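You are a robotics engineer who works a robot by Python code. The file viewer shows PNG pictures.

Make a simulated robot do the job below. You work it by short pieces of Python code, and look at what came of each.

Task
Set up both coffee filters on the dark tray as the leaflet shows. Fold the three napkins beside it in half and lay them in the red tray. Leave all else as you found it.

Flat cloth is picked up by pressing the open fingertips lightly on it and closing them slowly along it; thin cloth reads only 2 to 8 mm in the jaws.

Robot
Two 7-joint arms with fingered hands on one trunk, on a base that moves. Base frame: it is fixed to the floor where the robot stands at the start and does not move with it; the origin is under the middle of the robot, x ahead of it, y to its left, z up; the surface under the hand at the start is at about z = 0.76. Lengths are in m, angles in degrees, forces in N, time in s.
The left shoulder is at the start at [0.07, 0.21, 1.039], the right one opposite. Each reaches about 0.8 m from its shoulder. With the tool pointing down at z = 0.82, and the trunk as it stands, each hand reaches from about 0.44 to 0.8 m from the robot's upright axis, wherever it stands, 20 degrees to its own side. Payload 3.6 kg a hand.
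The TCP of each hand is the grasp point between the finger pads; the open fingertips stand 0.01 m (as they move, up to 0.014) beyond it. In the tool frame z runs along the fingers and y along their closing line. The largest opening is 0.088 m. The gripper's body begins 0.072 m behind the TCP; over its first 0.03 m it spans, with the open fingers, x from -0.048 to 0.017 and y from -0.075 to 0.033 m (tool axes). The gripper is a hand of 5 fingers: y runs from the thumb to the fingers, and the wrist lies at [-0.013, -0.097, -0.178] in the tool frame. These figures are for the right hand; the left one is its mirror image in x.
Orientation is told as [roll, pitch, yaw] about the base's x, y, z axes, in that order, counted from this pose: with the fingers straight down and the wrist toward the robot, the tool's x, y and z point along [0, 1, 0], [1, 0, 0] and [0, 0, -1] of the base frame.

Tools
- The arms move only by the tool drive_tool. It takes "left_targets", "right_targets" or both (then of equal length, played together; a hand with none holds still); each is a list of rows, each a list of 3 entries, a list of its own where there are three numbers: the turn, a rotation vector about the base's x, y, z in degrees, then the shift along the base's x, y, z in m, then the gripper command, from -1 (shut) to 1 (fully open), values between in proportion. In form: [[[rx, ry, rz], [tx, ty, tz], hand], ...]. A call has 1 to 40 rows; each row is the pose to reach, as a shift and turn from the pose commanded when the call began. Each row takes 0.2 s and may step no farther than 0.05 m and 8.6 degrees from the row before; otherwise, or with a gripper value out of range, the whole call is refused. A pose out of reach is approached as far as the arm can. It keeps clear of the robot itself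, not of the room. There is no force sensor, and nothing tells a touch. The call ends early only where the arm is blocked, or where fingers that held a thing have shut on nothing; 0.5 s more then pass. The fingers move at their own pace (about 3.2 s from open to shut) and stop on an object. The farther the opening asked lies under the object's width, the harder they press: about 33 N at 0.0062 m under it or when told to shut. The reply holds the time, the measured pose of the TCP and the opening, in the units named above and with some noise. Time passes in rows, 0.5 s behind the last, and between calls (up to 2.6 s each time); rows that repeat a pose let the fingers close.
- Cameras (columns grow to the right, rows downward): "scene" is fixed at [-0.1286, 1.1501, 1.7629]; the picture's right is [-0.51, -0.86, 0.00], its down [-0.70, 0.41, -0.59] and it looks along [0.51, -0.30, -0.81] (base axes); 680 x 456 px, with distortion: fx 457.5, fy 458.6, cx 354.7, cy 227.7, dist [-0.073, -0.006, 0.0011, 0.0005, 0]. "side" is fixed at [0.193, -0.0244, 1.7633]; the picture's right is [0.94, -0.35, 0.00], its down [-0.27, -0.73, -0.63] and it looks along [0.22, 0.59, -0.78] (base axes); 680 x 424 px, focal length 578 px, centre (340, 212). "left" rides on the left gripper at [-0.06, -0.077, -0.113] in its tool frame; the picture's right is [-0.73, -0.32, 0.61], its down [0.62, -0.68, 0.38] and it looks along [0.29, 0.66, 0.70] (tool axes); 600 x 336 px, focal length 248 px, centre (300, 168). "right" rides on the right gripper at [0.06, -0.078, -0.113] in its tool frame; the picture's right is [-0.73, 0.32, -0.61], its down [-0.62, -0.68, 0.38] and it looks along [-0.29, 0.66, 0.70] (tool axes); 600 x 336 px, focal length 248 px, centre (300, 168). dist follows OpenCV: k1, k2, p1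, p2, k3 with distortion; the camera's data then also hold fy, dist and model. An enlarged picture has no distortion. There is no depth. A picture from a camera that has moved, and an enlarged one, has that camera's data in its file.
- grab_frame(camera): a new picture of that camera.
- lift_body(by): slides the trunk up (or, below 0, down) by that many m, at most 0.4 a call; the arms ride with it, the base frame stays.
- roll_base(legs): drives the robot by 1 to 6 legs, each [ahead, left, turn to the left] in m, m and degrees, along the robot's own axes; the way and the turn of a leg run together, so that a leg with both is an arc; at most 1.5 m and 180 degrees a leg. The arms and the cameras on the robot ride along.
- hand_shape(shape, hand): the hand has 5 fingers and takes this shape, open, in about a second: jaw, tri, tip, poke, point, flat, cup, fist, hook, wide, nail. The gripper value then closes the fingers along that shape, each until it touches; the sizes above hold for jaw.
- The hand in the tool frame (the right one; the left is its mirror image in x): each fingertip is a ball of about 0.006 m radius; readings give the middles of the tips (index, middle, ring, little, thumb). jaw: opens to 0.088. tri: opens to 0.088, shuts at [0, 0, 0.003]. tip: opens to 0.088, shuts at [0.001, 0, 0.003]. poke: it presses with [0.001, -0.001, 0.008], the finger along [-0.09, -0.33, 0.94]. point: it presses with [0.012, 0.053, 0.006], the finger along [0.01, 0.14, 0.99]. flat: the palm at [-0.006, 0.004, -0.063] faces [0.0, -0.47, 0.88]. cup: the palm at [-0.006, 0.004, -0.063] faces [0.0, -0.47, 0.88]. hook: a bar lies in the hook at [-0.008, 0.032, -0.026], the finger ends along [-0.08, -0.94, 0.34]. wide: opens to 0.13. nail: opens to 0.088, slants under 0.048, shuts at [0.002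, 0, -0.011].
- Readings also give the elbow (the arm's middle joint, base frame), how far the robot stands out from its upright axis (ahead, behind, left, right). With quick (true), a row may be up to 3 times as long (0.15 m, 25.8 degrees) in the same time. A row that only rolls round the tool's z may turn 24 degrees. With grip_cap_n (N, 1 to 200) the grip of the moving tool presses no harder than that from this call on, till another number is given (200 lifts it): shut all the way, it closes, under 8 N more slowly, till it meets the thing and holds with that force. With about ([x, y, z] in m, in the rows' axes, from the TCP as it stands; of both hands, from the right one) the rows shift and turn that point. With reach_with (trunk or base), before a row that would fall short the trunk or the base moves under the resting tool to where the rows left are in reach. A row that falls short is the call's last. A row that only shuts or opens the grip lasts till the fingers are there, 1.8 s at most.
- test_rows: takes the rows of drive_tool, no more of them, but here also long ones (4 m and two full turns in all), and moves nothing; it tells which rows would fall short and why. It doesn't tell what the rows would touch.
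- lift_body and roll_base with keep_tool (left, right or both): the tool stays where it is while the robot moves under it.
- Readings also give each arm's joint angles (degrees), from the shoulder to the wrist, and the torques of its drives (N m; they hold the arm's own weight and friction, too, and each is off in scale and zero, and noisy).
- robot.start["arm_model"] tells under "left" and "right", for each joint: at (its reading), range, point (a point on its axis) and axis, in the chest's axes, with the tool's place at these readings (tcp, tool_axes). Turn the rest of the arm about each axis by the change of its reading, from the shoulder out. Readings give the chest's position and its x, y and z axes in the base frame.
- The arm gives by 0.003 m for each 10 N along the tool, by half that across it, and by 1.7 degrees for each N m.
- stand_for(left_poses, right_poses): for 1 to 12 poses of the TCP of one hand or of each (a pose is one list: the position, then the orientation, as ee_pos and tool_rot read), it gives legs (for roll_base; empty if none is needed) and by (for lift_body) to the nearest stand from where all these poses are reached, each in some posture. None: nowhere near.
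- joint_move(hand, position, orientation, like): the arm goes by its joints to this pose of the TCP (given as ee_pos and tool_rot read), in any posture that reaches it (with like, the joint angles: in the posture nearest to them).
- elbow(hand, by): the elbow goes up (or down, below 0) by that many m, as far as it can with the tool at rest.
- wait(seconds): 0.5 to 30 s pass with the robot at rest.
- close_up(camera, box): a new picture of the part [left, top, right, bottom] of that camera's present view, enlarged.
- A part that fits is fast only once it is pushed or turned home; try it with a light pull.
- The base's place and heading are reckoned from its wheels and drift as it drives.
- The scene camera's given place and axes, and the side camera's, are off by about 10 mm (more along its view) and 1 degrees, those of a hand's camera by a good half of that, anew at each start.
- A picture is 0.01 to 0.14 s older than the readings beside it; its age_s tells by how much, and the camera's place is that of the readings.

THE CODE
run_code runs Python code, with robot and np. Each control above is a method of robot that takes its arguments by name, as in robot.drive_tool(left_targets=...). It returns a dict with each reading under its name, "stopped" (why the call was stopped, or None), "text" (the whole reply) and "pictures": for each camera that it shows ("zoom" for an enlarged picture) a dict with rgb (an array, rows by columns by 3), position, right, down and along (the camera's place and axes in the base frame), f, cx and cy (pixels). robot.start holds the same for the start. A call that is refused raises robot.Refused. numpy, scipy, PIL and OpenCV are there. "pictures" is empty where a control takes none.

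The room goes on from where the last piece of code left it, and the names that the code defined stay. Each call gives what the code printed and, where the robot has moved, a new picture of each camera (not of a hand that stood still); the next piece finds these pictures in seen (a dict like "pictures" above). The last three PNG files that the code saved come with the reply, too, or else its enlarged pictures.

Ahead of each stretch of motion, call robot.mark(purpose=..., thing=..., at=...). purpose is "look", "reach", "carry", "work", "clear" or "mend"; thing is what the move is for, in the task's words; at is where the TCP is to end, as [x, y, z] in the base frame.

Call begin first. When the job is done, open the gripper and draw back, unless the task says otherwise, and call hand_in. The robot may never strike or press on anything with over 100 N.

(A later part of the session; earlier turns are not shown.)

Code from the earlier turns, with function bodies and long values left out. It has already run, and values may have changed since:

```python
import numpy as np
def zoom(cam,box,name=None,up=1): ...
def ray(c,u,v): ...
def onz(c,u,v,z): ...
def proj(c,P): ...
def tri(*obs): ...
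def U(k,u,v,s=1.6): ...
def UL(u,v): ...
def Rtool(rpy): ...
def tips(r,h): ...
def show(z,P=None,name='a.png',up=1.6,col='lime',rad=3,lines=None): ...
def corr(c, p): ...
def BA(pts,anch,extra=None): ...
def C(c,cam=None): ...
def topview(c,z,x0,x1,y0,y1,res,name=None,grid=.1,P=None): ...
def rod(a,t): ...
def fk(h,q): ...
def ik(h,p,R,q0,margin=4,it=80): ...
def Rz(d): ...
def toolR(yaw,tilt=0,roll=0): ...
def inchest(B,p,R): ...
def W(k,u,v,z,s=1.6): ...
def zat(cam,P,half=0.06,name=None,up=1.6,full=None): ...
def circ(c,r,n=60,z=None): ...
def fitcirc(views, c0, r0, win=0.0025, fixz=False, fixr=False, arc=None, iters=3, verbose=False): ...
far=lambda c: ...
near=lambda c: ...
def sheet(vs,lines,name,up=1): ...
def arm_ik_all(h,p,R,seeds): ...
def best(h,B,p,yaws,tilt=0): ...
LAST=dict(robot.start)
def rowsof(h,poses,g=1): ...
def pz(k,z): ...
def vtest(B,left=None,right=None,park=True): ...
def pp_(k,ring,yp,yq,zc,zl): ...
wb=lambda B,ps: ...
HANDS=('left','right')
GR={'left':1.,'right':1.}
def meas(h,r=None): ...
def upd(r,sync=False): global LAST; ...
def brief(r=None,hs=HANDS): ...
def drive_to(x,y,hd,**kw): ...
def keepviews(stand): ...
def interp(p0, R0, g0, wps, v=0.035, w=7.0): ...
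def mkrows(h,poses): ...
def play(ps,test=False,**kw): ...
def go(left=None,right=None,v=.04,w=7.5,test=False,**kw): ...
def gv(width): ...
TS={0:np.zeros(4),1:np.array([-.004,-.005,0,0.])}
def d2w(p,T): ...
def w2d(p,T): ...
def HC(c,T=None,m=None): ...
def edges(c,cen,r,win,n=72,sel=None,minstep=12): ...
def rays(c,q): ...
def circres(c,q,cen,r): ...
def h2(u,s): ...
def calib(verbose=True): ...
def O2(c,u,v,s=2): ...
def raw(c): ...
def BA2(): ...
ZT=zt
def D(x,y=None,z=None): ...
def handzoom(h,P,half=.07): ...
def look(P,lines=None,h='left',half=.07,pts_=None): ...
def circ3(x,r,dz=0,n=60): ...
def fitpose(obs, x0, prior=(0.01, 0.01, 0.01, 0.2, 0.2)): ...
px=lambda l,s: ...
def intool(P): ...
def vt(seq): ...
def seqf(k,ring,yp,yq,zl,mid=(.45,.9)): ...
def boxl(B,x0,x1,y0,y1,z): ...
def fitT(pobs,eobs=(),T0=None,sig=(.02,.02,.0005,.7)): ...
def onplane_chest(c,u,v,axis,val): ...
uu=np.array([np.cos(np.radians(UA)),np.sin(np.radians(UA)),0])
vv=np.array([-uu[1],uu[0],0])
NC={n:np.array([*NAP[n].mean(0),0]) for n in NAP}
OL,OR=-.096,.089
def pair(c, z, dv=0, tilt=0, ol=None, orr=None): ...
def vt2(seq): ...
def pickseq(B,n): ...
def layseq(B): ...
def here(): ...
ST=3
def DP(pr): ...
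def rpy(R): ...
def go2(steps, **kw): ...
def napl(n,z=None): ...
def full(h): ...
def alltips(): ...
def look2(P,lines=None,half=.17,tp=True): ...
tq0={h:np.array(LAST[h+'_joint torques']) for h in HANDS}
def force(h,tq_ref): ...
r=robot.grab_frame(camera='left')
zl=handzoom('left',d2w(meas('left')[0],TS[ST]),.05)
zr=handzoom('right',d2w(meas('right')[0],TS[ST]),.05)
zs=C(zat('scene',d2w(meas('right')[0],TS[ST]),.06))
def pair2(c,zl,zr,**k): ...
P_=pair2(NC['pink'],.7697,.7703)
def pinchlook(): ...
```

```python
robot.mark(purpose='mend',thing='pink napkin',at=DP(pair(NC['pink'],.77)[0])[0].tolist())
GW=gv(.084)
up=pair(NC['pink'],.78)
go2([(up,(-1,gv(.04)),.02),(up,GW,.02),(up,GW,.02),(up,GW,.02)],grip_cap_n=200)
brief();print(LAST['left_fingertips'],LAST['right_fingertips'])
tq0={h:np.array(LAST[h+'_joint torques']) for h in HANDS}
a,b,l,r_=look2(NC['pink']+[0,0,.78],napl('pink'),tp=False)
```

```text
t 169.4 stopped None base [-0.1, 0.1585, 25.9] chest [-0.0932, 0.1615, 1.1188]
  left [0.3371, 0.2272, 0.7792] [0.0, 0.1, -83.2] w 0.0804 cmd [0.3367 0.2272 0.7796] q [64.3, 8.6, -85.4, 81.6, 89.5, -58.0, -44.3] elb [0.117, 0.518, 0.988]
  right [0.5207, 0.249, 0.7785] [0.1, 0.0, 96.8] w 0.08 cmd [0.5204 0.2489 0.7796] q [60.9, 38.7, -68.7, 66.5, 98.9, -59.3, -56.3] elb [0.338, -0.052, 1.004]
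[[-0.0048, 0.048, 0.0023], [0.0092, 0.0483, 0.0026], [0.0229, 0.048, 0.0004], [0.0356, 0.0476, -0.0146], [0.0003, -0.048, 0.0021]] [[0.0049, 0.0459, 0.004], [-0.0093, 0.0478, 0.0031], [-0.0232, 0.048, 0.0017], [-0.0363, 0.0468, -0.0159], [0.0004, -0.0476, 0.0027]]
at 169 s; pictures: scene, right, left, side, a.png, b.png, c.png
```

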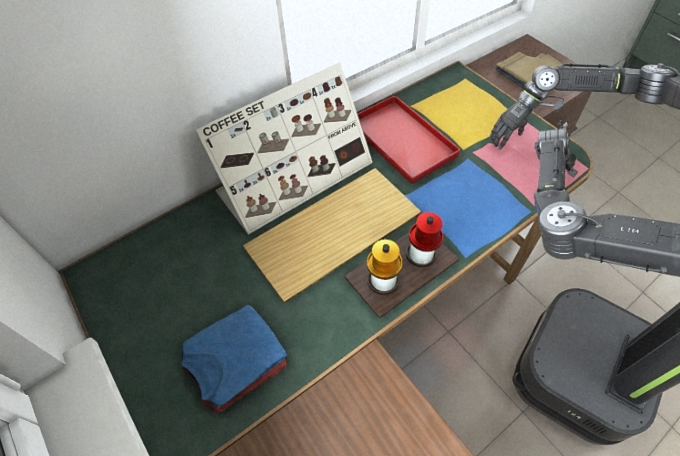

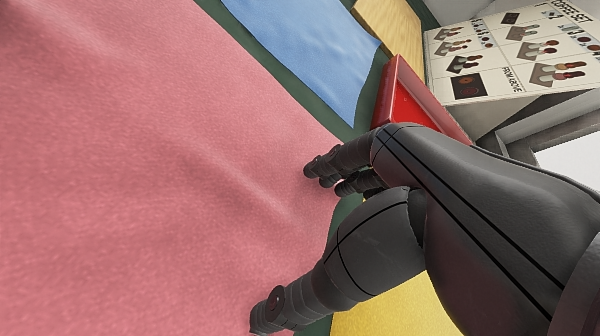

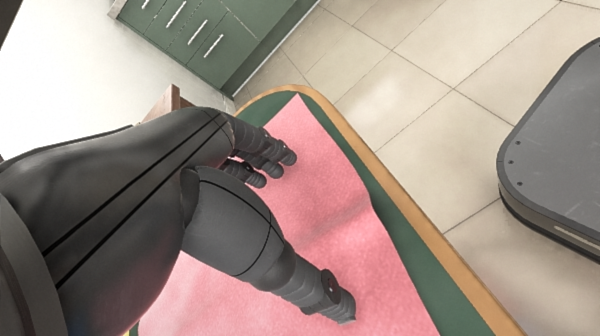

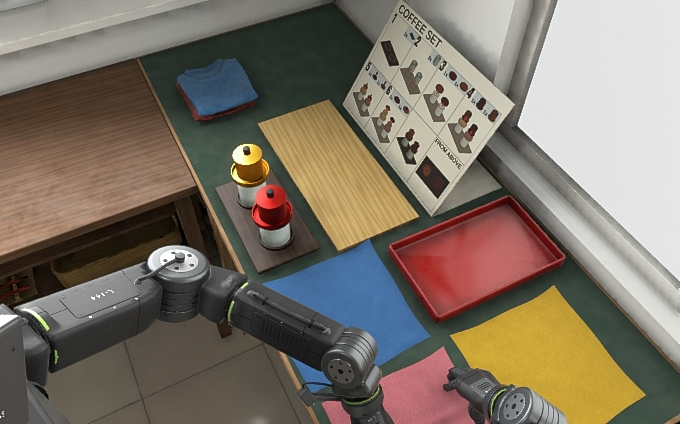

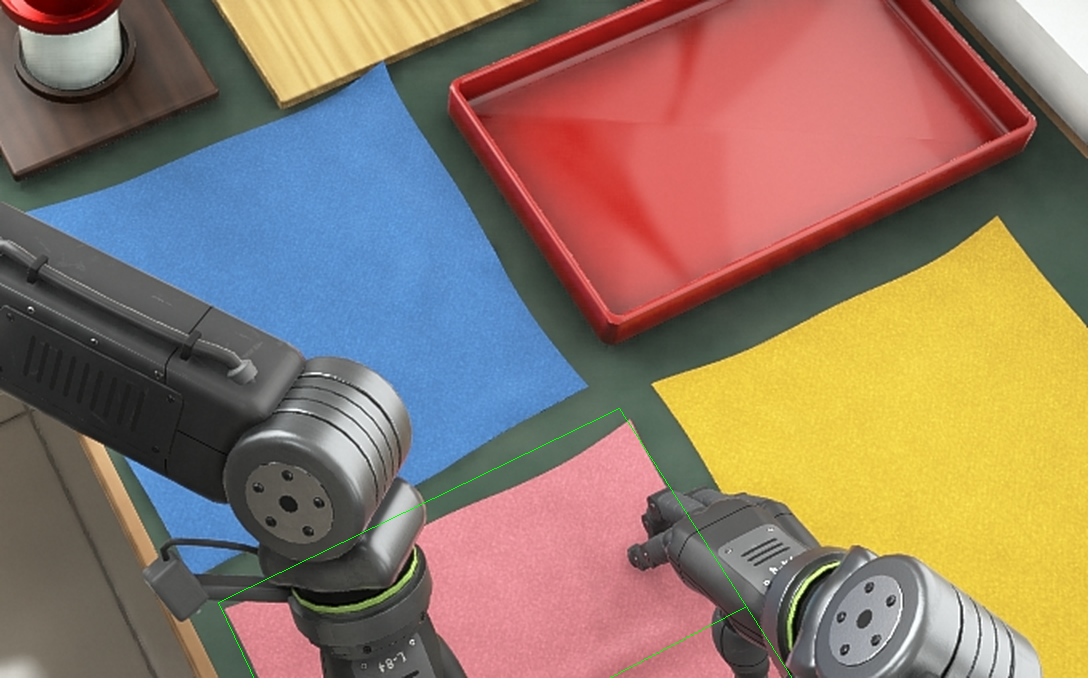

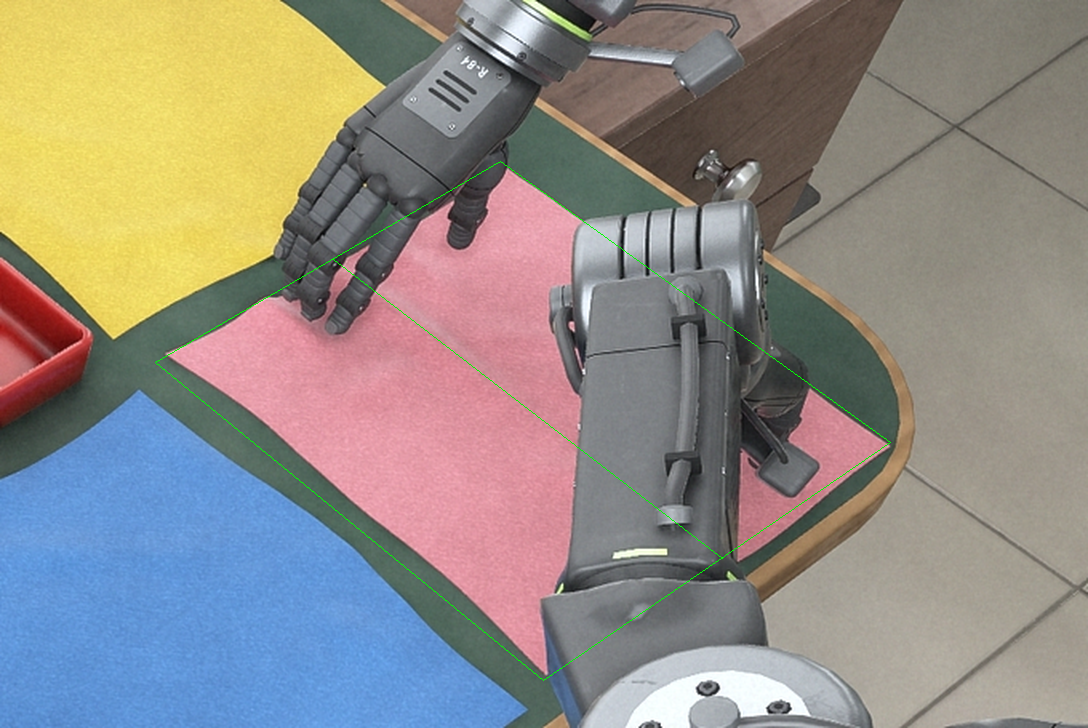

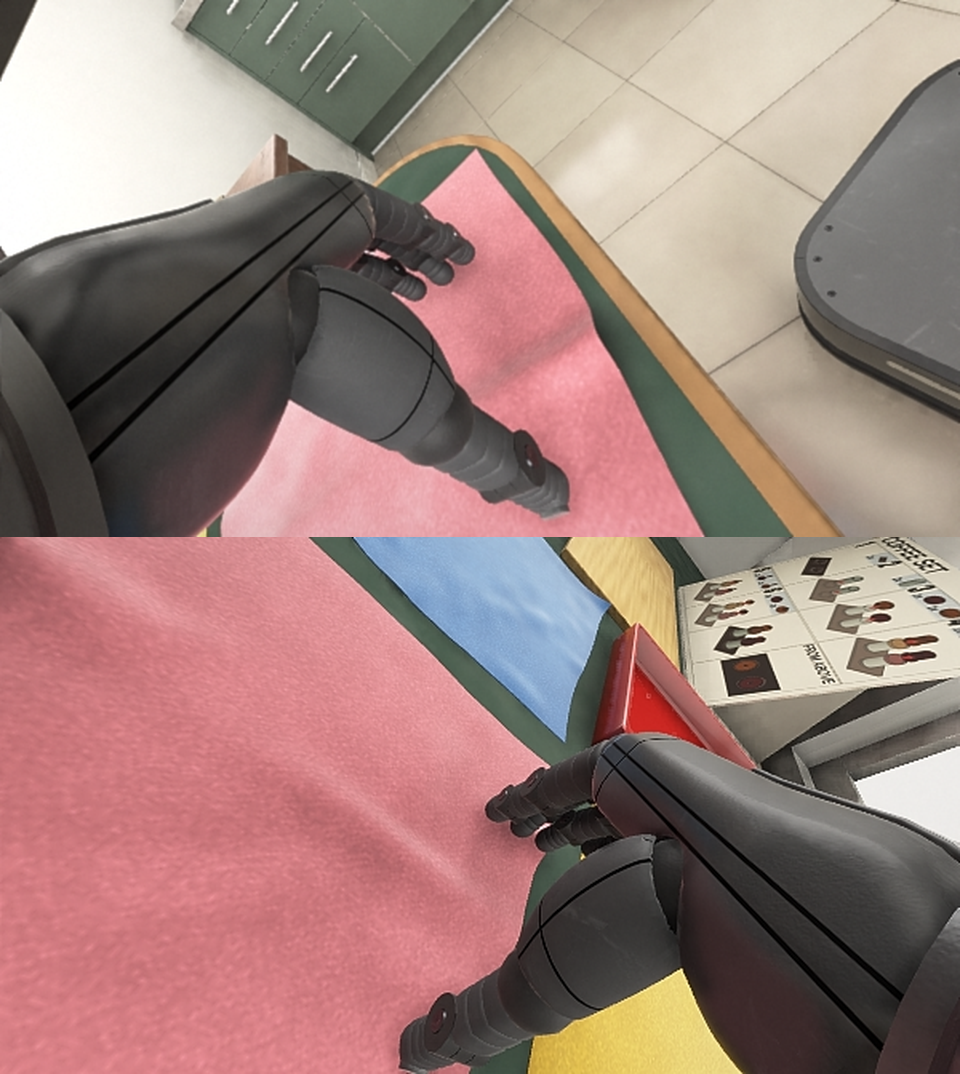

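```python
robot.mark(purpose='work',thing='pink napkin',at=DP(pair(NC['pink'],.769)[0])[0].tolist())
cP=NC['pink']-vv*.003
go2([(pair(cP,.773),GW,.007),(pair(cP,.7692),GW,.004),(pair(cP,.7692),GW,.004)])
brief()
for h in HANDS: print(h,force(h,tq0[h]))
go2([(pair(cP,.7692),gv(.045),.004)])
brief();print(LAST['left_fingertips'],LAST['right_fingertips'])
for h in HANDS: print(h,force(h,tq0[h]))
pinchlook()
```

```text
t 170.4 stopped None base [-0.1, 0.1585, 25.9] chest [-0.0939, 0.1613, 1.119]
  left [0.3374, 0.2241, 0.7697] [0.1, 0.0, -83.2] w 0.0804 cmd [0.337  0.2242 0.7688] q [63.3, 7.9, -85.8, 80.2, 89.0, -57.3, -45.3] elb [0.117, 0.513, 0.983]
  right [0.521, 0.2463, 0.77] [0.1, -0.2, 96.7] w 0.0798 cmd [0.5207 0.246  0.7688] q [60.0, 38.5, -68.4, 65.5, 99.1, -58.8, -57.7] elb [0.337, -0.051, 1.0]
left (array([-0.3438,  1.2161,  3.3081]), array([-0.97, -0.05, -0.93, -0.57, -0.15, -0.1 ,  0.02]))
right (array([ 0.3106, -0.3887,  3.2535]), array([-1.93, -0.17, -1.  , -0.29, -0.02, -0.11, -0.06]))
STOPPED stopped in row 1 (right hand): the held thing left the tool; the commanded pose is now the measured one t: 172.3
left_ee_pos: [0.3374, 0.2235, 0.7699]
left_tool_rot: [0.1, 0.0, -83.2]
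left_gripper_width: 0.0447
left_shape: jaw
left_fingertips: [[-0.0059, 0.0307, 0.0028], [0.0089, 0.0295, 0.0028], [0.0225, 0.0288, -0.0003], [0.0359, 0.0302, -0.0106], [-0.0003, -0.0277, 0.0019]]
left_joint angles: [63.3, 7.8, -85.8, 80.2, 89.0, -57.4, -45.1]
left_joint torques: [13.32, -0.19, 3.96, 1.41, -0.08, -0.03, -0.02]
left_elbow: [0.117, 0.513, 0.983]
right_ee_pos: [0.5206, 0.2472, 0.771]
right_tool_rot: [0.1, -0.5, 96.8]
right_gripper_width: 0.0458
right_shape: jaw
right_fingertips: [[0.0059, 0.0298, 0.0029], [-0.0088, 0.0285, 0.0042], [-0.0232, 0.0284, 0.0007], [-0.0361, 0.031, -0.0097], [0.0008, -0.0291, 0.0022]]
right_joint angles: [59.9, 38.4, -68.2, 65.5, 99.3, -58.8, -57.8]
right_joint torques: [15.56, 1.53, 6.45, -0.34, 0.1, -0.01, 0.07]
right_elbow: [0.337, -0.051, 1.0]
left joints allow a turn about the tool's z of: [50.0, -140.0]
right joints allow a turn about the tool's z of: [170.0, -30.0]
trunk travel left (down, up): [-0.655, 0.285]
robot x, y, heading: [-0.1, 0.1585, 25.8]
stands out: [0.65, 0.27, 0.28, 0.45]
chest position: [-0.0939, 0.1609, 1.1188]
chest axes: [[0.9, 0.4359, -0.0026], [-0.4359, 0.9, 0.0011], [0.0028, 0.0001, 1.0]]
stopped in row 1 (right hand): the held thing left the tool; the commanded pose is now the measured one
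Traceback (most recent call last):
  File "code69", line 6, in <module>
    go2([(pair(cP,.7692),gv(.045),.004)])
    ~~~^^^^^^^^^^^^^^^^^^^^^^^^^^^^^^^^^^
  File "code62", line 15, in go2
    return play(ps,**kw)
  File "code19", line 40, in play
    if r['stopped']: print('STOPPED',r['stopped'],r['text']);raise RuntimeError('stopped')
                                                             ^^^^^^^^^^^^^^^^^^^^^^^^^^^^^
RuntimeError: stopped
at 173 s; pictures: scene, right, left, side
```

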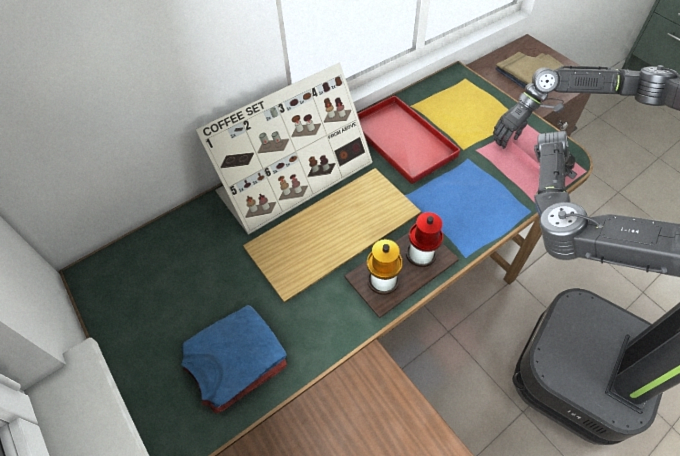

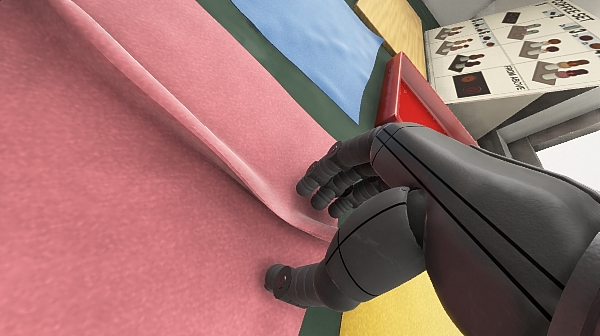

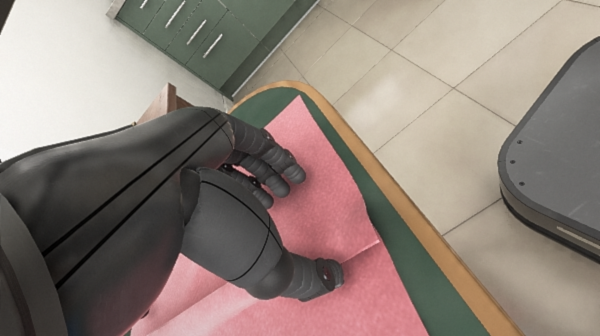

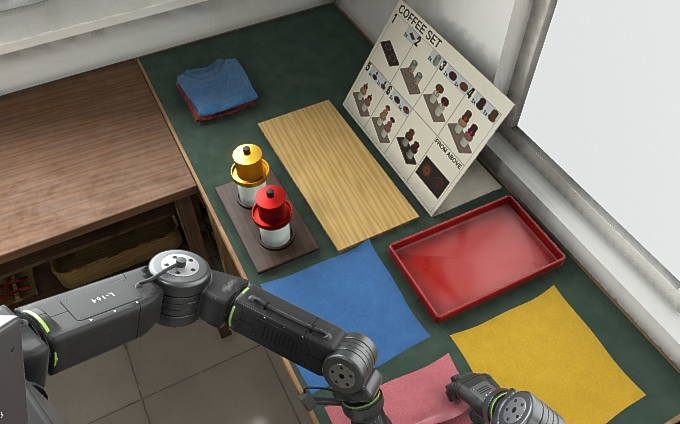

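```python
GR['left']=GR['right']=gv(.045)
go2([(pair(cP,.7694),-1,.01),(pair(cP,.7694),-1,.01),(pair(cP,.7694),-1,.01)])
brief();print(LAST['left_fingertips'],LAST['right_fingertips'])
for h in HANDS: print(h,force(h,tq0[h]))
pinchlook()
```

```text
t 174.2 stopped None base [-0.1, 0.1585, 25.9] chest [-0.0947, 0.1614, 1.1189]
  left [0.337, 0.224, 0.7703] [0.1, -0.4, -83.2] w 0.0302 cmd [0.337  0.2242 0.769 ] q [63.1, 8.0, -85.6, 80.1, 89.3, -57.2, -45.5] elb [0.116, 0.513, 0.982]
  right [0.5207, 0.2469, 0.7713] [0.0, -0.1, 96.7] w 0.0279 cmd [0.5207 0.246  0.769 ] q [60.0, 38.4, -68.3, 65.4, 98.9, -58.9, -57.6] elb [0.337, -0.051, 1.0]
[[-0.0052, 0.0202, 0.0036], [0.0087, 0.0291, 0.0036], [0.0229, 0.0127, 0.0007], [0.036, 0.0131, -0.0104], [-0.0007, -0.0197, 0.0034]] [[0.0052, 0.0196, 0.0044], [-0.0094, 0.0271, 0.0031], [-0.0228, 0.0113, -0.0002], [-0.0357, 0.0127, -0.0098], [-0.0009, -0.0179, 0.0026]]
left (array([-0.385 , -1.689 ,  7.6289]), array([-2.56,  2.1 , -2.8 , -1.59, -0.72, -0.72, -0.11]))
right (array([2.9549, 2.1971, 5.9433]), array([-3.74,  1.5 , -3.45, -0.96, -0.65, -0.65, -0.05]))
at 178 s; pictures: scene, right, left, side, a.png, b.png, c.png
```

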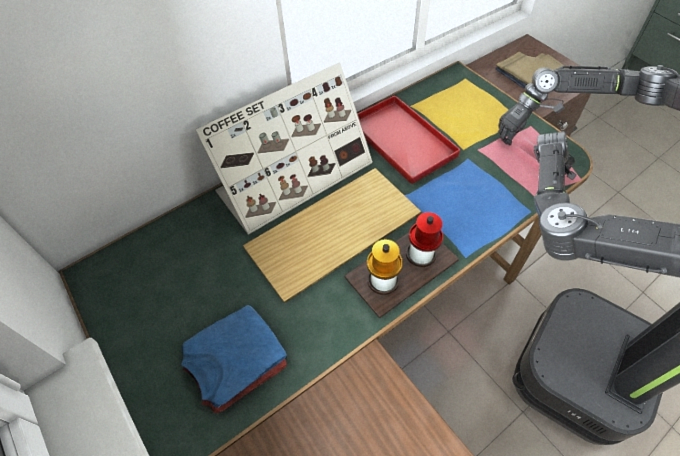

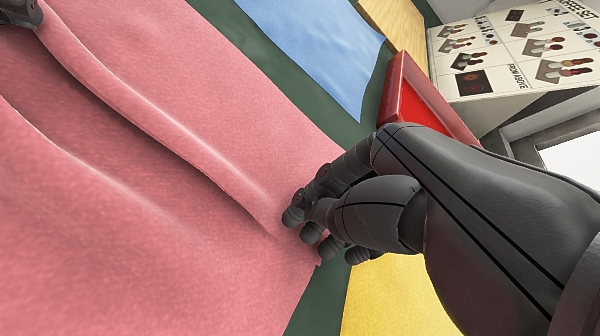

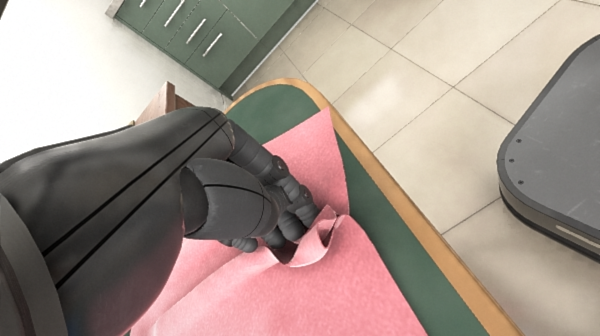

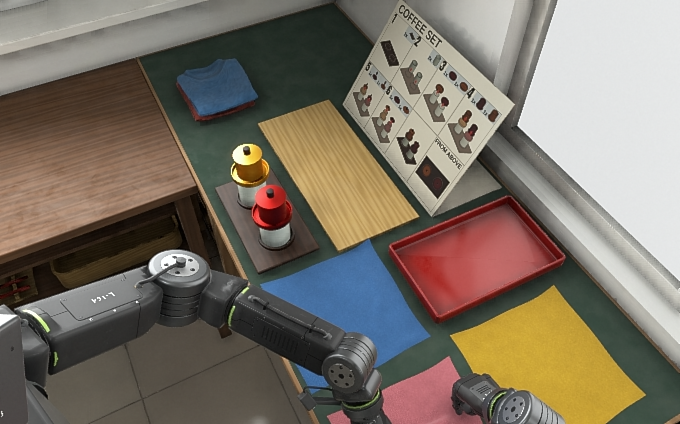

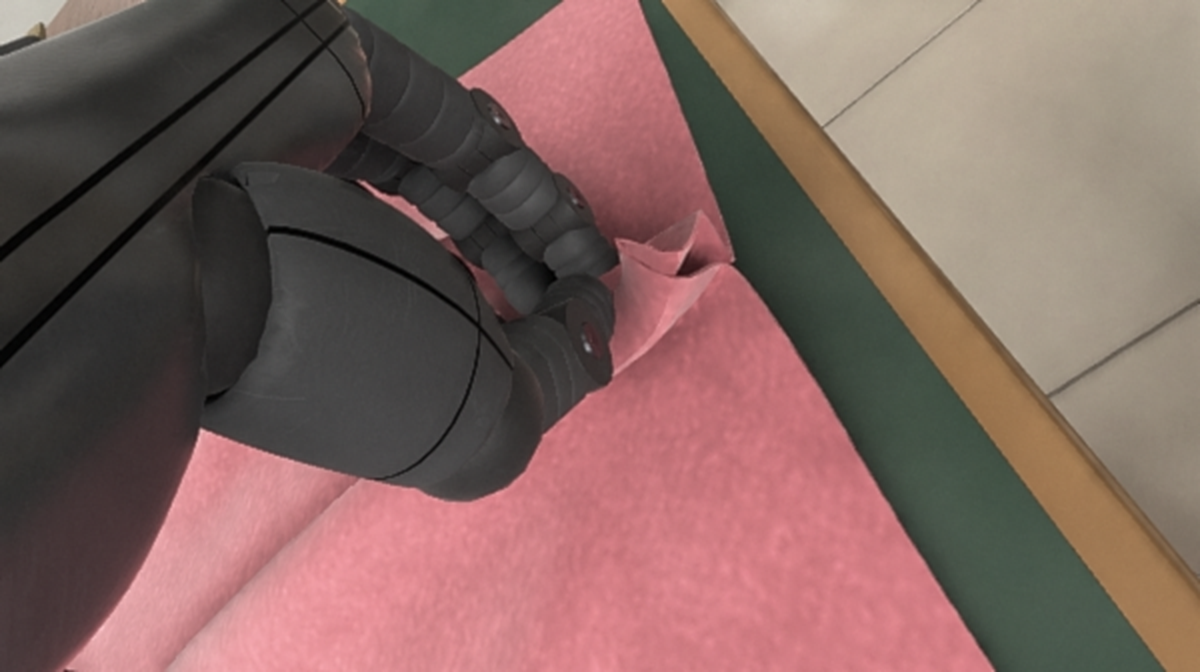

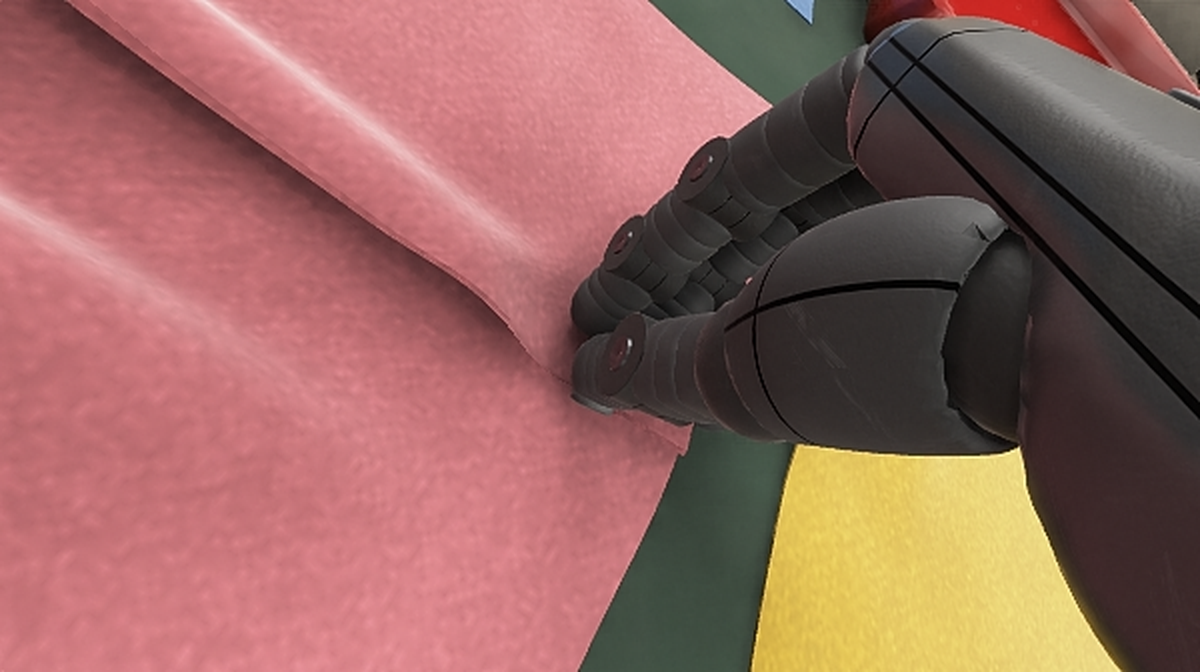

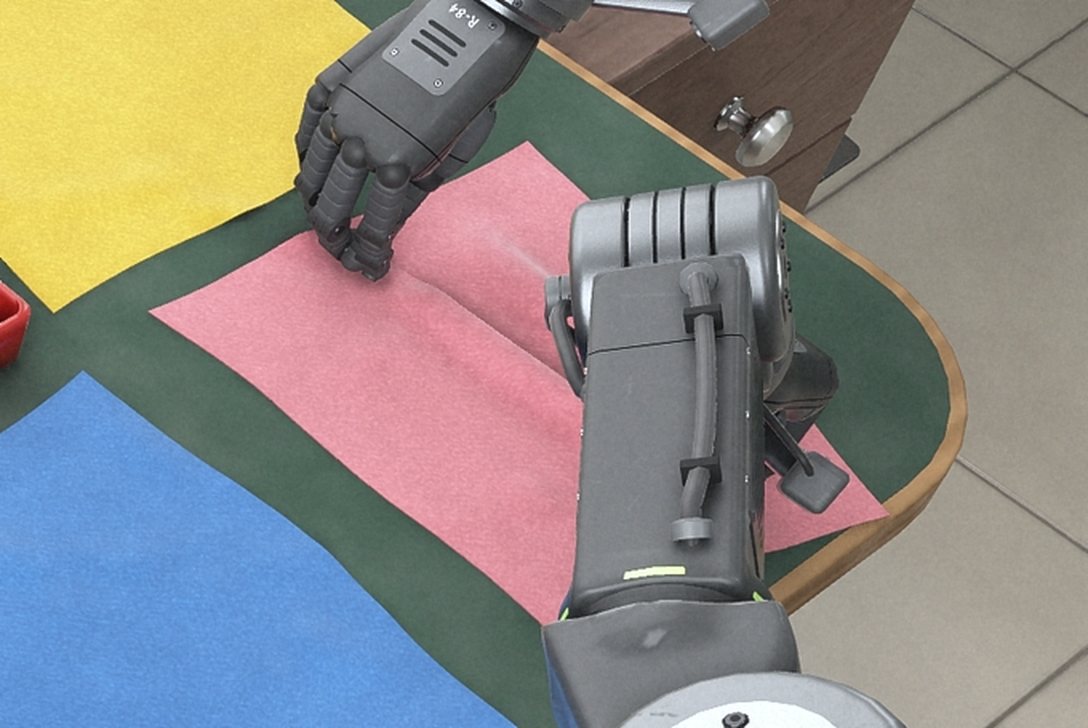

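```python
r=upd(robot.wait(seconds=0.5));brief();print(LAST['left_fingertips'],LAST['right_fingertips'])
for h in HANDS: print(h,force(h,tq0[h]))
pinchlook()
```

```text
t 180.4 stopped None base [-0.1, 0.1585, 25.9] chest [-0.0939, 0.1618, 1.1189]
  left [0.3369, 0.2253, 0.7674] [0.1, 0.0, -83.2] w 0.0 cmd [0.337  0.2242 0.769 ] q [63.1, 8.0, -85.8, 80.1, 88.9, -57.2, -45.4] elb [0.116, 0.513, 0.982]
  right [0.5206, 0.2467, 0.7703] [0.0, 0.1, 96.8] w 0.0 cmd [0.5207 0.246  0.769 ] q [60.0, 38.5, -68.4, 65.6, 98.8, -58.9, -57.4] elb [0.337, -0.051, 1.0]
[[-0.0053, -0.004, 0.0004], [0.0079, -0.0042, -0.003], [0.0225, 0.0001, 0.0007], [0.0357, 0.0012, -0.0099], [-0.0002, 0.0212, -0.0107]] [[0.0061, 0.0027, 0.0029], [-0.0084, 0.0021, 0.0022], [-0.0227, -0.0014, 0.001], [-0.0365, 0.0003, -0.01], [-0.0005, 0.0131, -0.0025]]
left (array([ 0.5637, -0.0039, -0.0724]), array([ 0.13, -0.28, -0.45,  0.27, -0.04, -0.03,  0.01]))
right (array([2.23  , 2.1488, 4.2629]), array([-2.91,  1.5 , -2.27, -0.77, -0.54, -0.41, -0.09]))
at 184 s; pictures: scene, side, a.png, b.png, c.png
```

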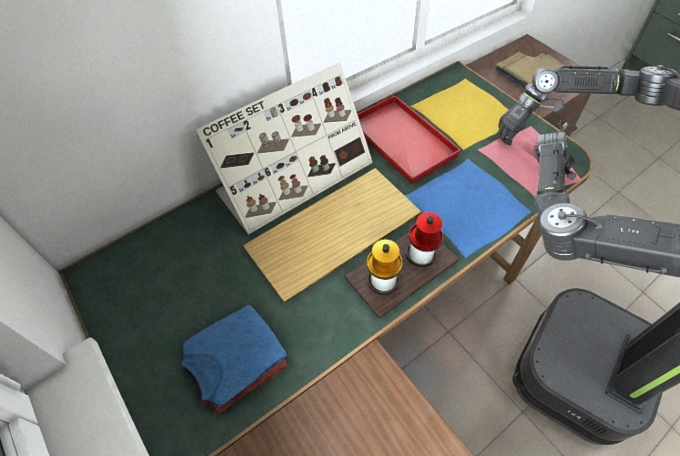

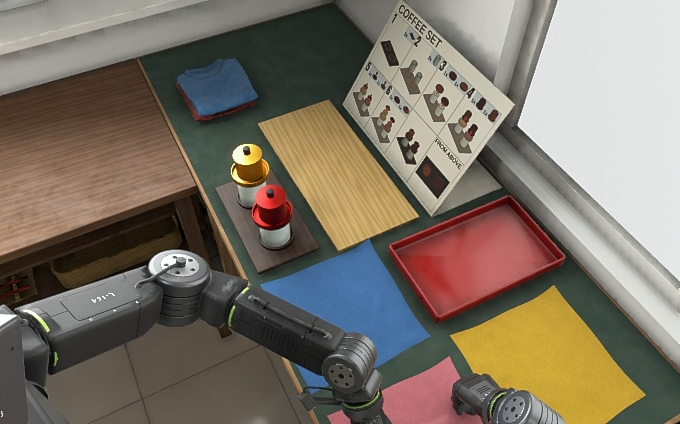

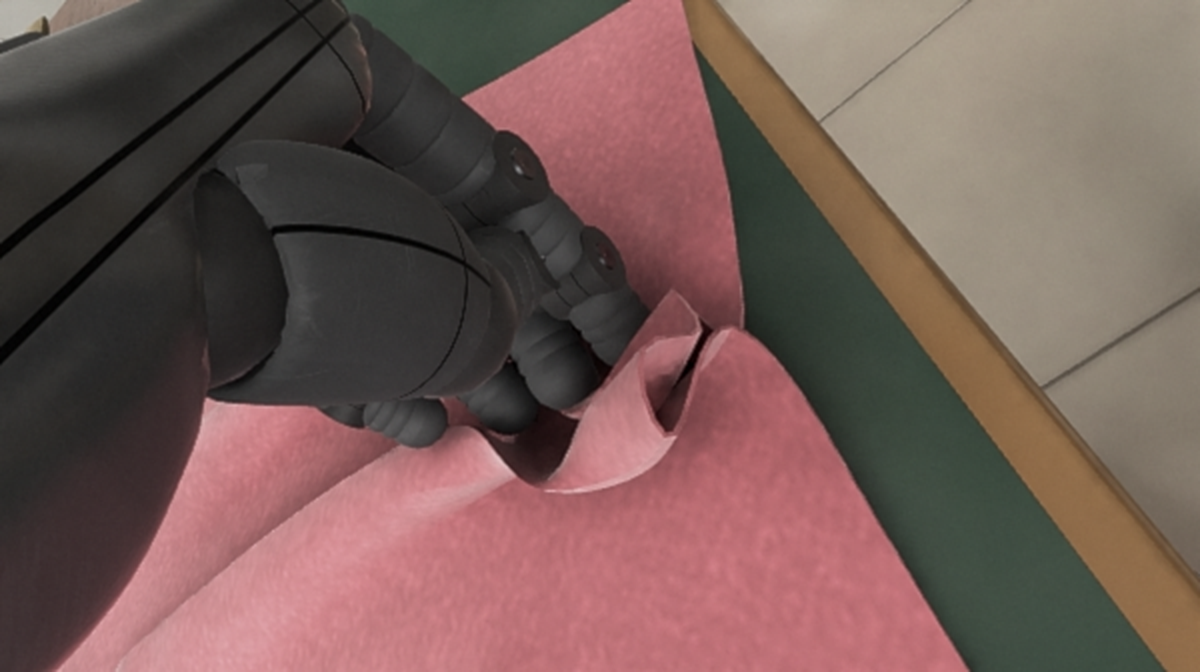

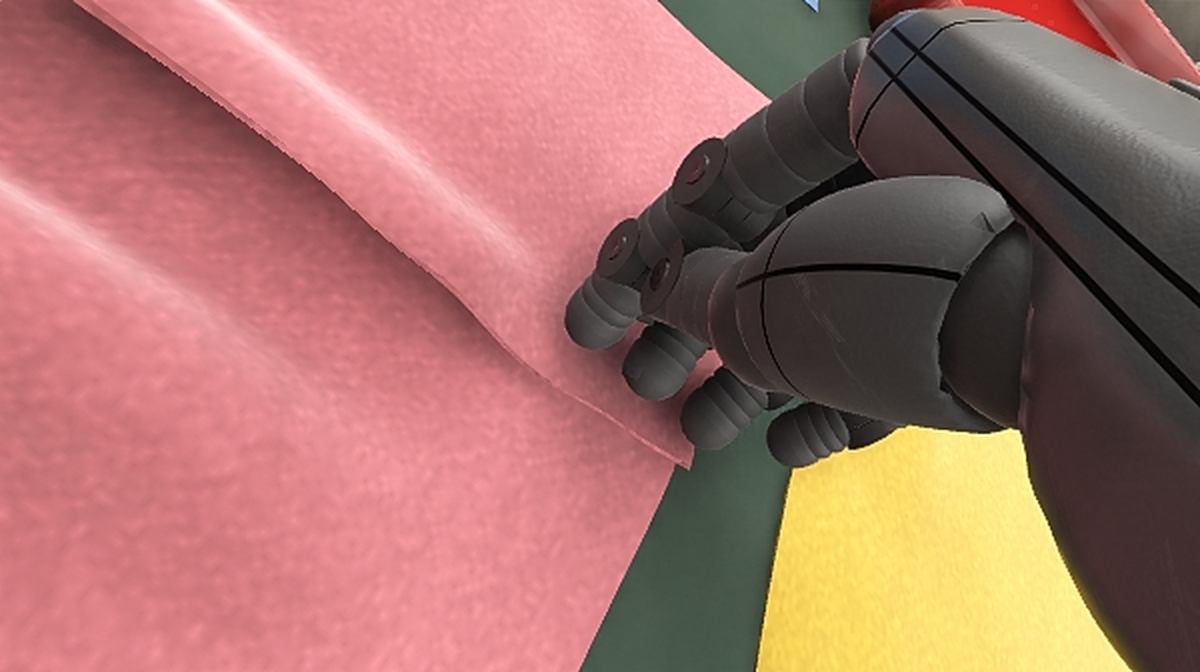

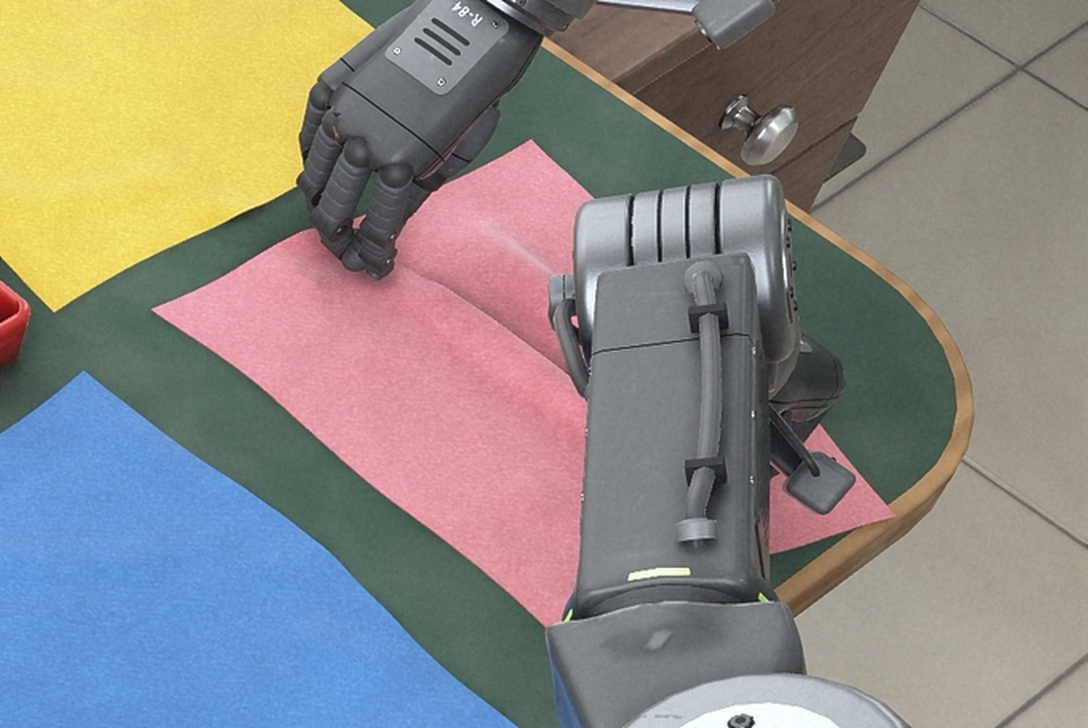

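```python
robot.mark(purpose='mend',thing='pink napkin',at=DP(pair(cP,.786)[0])[0].tolist())
try: go2([(pair(cP,.786),-1,.008)])
except RuntimeError as e: print(e)
brief();print(LAST['left_fingertips'],LAST['right_fingertips'])
pinchlook()
```

```text
t 186.8 stopped None base [-0.1, 0.1585, 25.9] chest [-0.0932, 0.1613, 1.1188]
  left [0.3377, 0.2248, 0.7836] [0.0, 0.0, -83.2] w 0.0 cmd [0.337  0.2242 0.7856] q [64.4, 8.4, -85.0, 81.8, 89.2, -58.5, -43.7] elb [0.118, 0.516, 0.989]
  right [0.5216, 0.2454, 0.7847] [0.0, 0.3, 96.8] w 0.0 cmd [0.5207 0.246  0.7856] q [61.2, 39.4, -68.1, 67.4, 98.4, -60.2, -55.6] elb [0.339, -0.055, 1.006]
[[-0.0053, -0.004, 0.0004], [0.0082, -0.0041, -0.0023], [0.0225, 0.0001, 0.0007], [0.0357, 0.0012, -0.0099], [0.0011, 0.0211, -0.01]] [[0.0061, 0.0019, 0.0017], [-0.01, 0.0024, 0.0023], [-0.0225, 0.0006, -0.001], [-0.0349, 0.0022, -0.0099], [-0.001, 0.0106, -0.0016]]
at 188 s; pictures: scene, right, left, side, a.png, b.png, c.png
```

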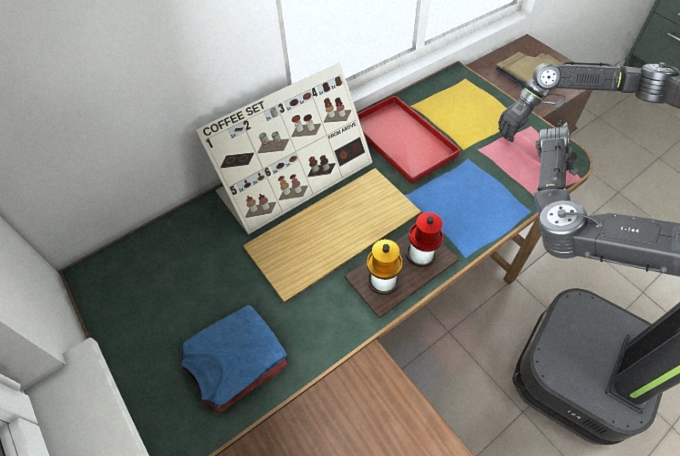

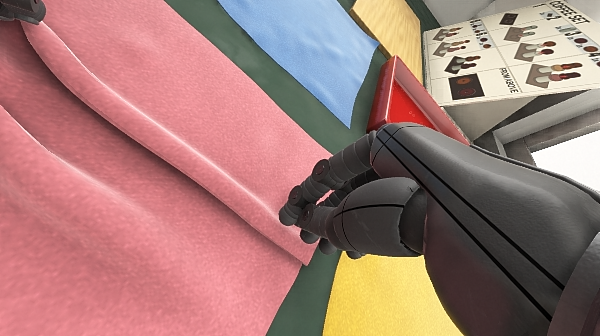

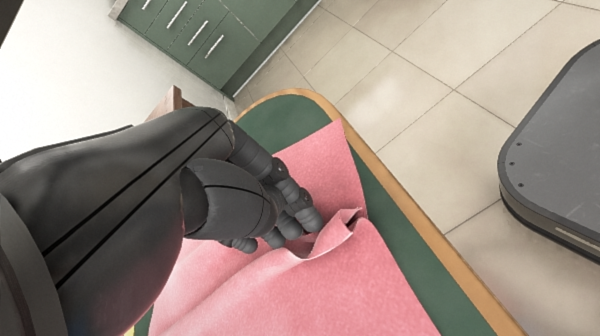

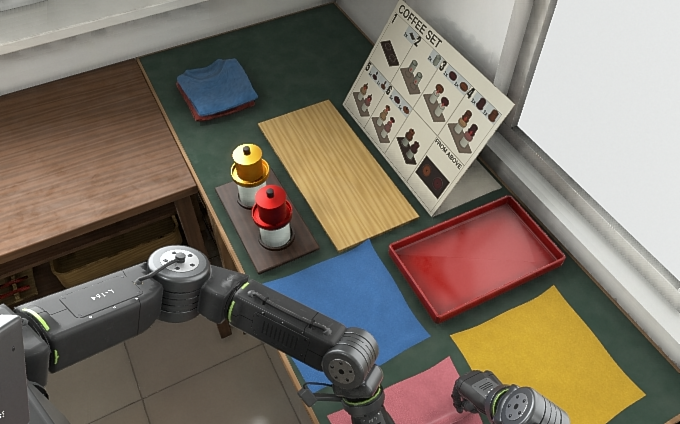

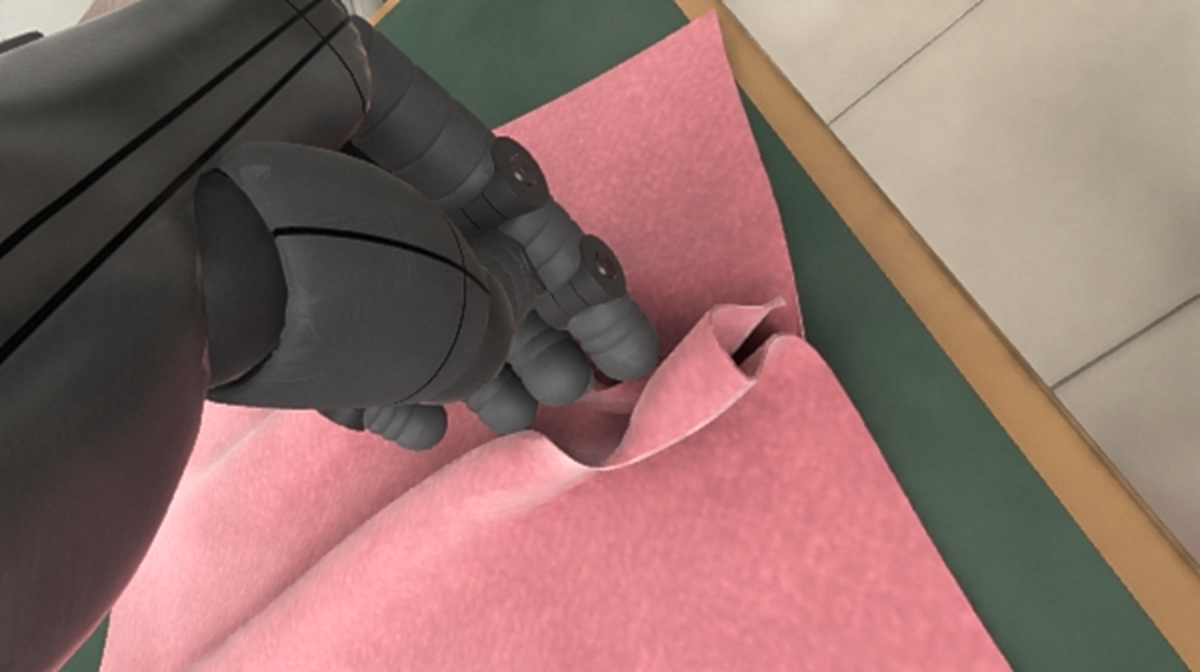

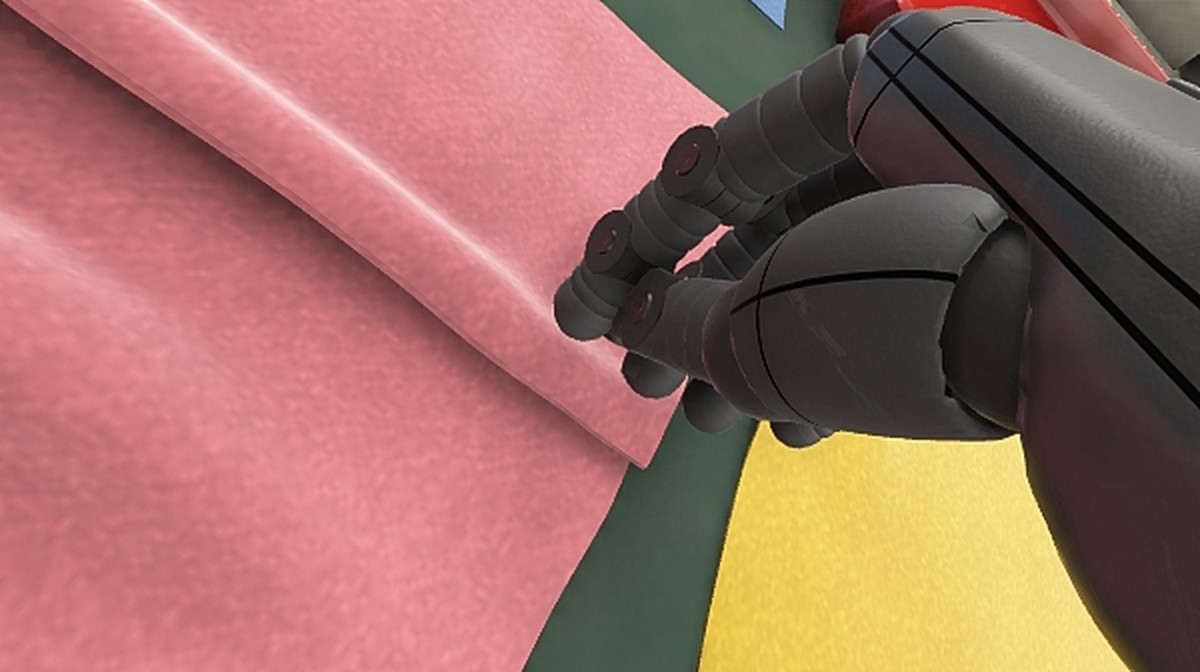

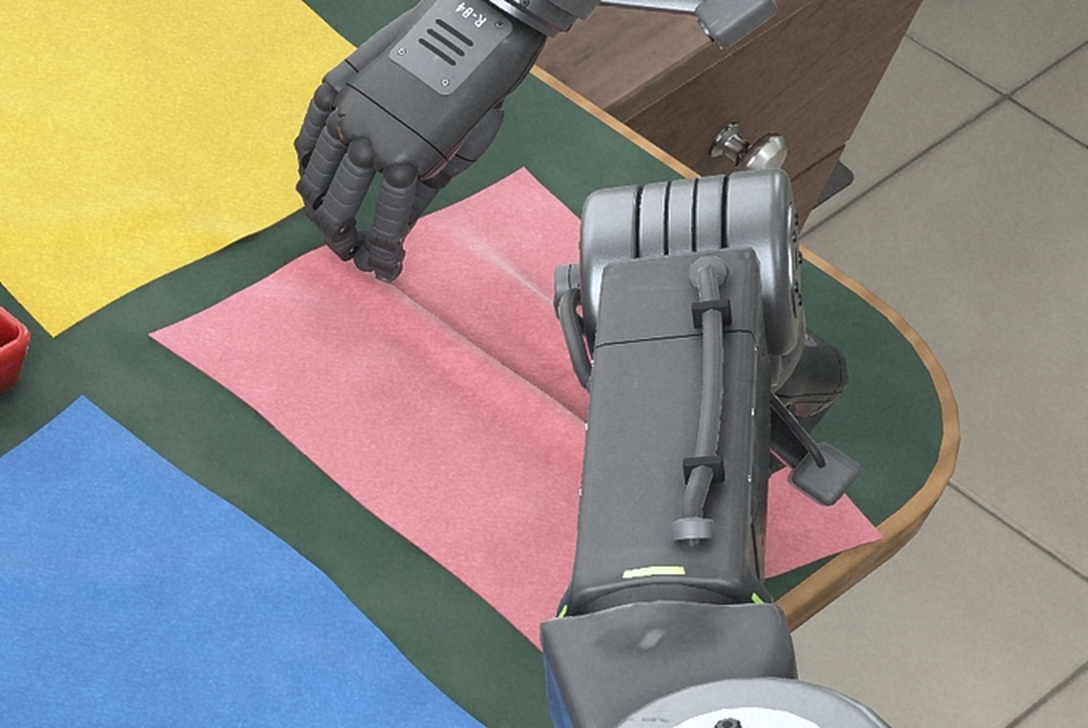

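```python
go2([(pair(cP,.805),gv(.02),.012)])
for h in HANDS:
    r=upd(robot.hand_shape(shape='tip',hand=h));GR[h]=1.
brief();print(LAST['left_fingertips'],LAST['right_fingertips'])
zl=handzoom('left',d2w(meas('left')[0],TS[ST])*[1,1,0]+[0,0,.77],.08);zr=handzoom('right',d2w(meas('right')[0],TS[ST])*[1,1,0]+[0,0,.77],.08)
def gridl(c,z,us,vs):
    c=np.array([c[0],c[1],z]);return [np.array([c+uu*u+vv*vs[0],c+uu*u+vv*vs[-1]]) for u in us]+[np.array([c+uu*us[0]+vv*v,c+uu*us[-1]+vv*v]) for v in vs]
gl_=gridl(cP,ZT+.001,[-.125,OL,-.05,0,.05,OR,.125],[-.04,-.02,0,.02,.04])
show(HC(zl),None,'a.png',2,lines=gl_);show(HC(zr),None,'b.png',2,lines=gl_)
zs=C(zat('scene',cP+[0,0,.77],.15));show(zs,None,'c.png',lines=gl_)
```

```text
t 191.2 stopped None base [-0.1, 0.1585, 25.9] chest [-0.0932, 0.1614, 1.1188]
  left [0.3376, 0.225, 0.8028] [0.0, 0.1, -83.2] w 0.0821 cmd [0.337  0.2242 0.8046] q [66.0, 8.8, -83.9, 83.7, 89.7, -60.0, -41.8] elb [0.1199, 0.52, 0.997]
  right [0.5209, 0.2452, 0.8041] [0.0, 0.3, 96.8] w 0.0783 cmd [0.5207 0.246  0.8046] q [62.5, 40.6, -67.6, 69.8, 98.1, -61.7, -53.4] elb [0.34, -0.06, 1.013]
[[-0.0004, 0.0484, 0.002], [0.0079, -0.0029, -0.0388], [0.0215, -0.0063, -0.0465], [0.0309, -0.0074, -0.0515], [0.0007, -0.0489, 0.0008]] [[0.0014, 0.0459, 0.0031], [-0.0078, -0.003, -0.0374], [-0.0216, -0.0062, -0.0441], [-0.0313, -0.0066, -0.0479], [-0.0003, -0.0494, 0.0006]]
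at 195 s; pictures: scene, right, left, side, a.png, b.png, c.png
```

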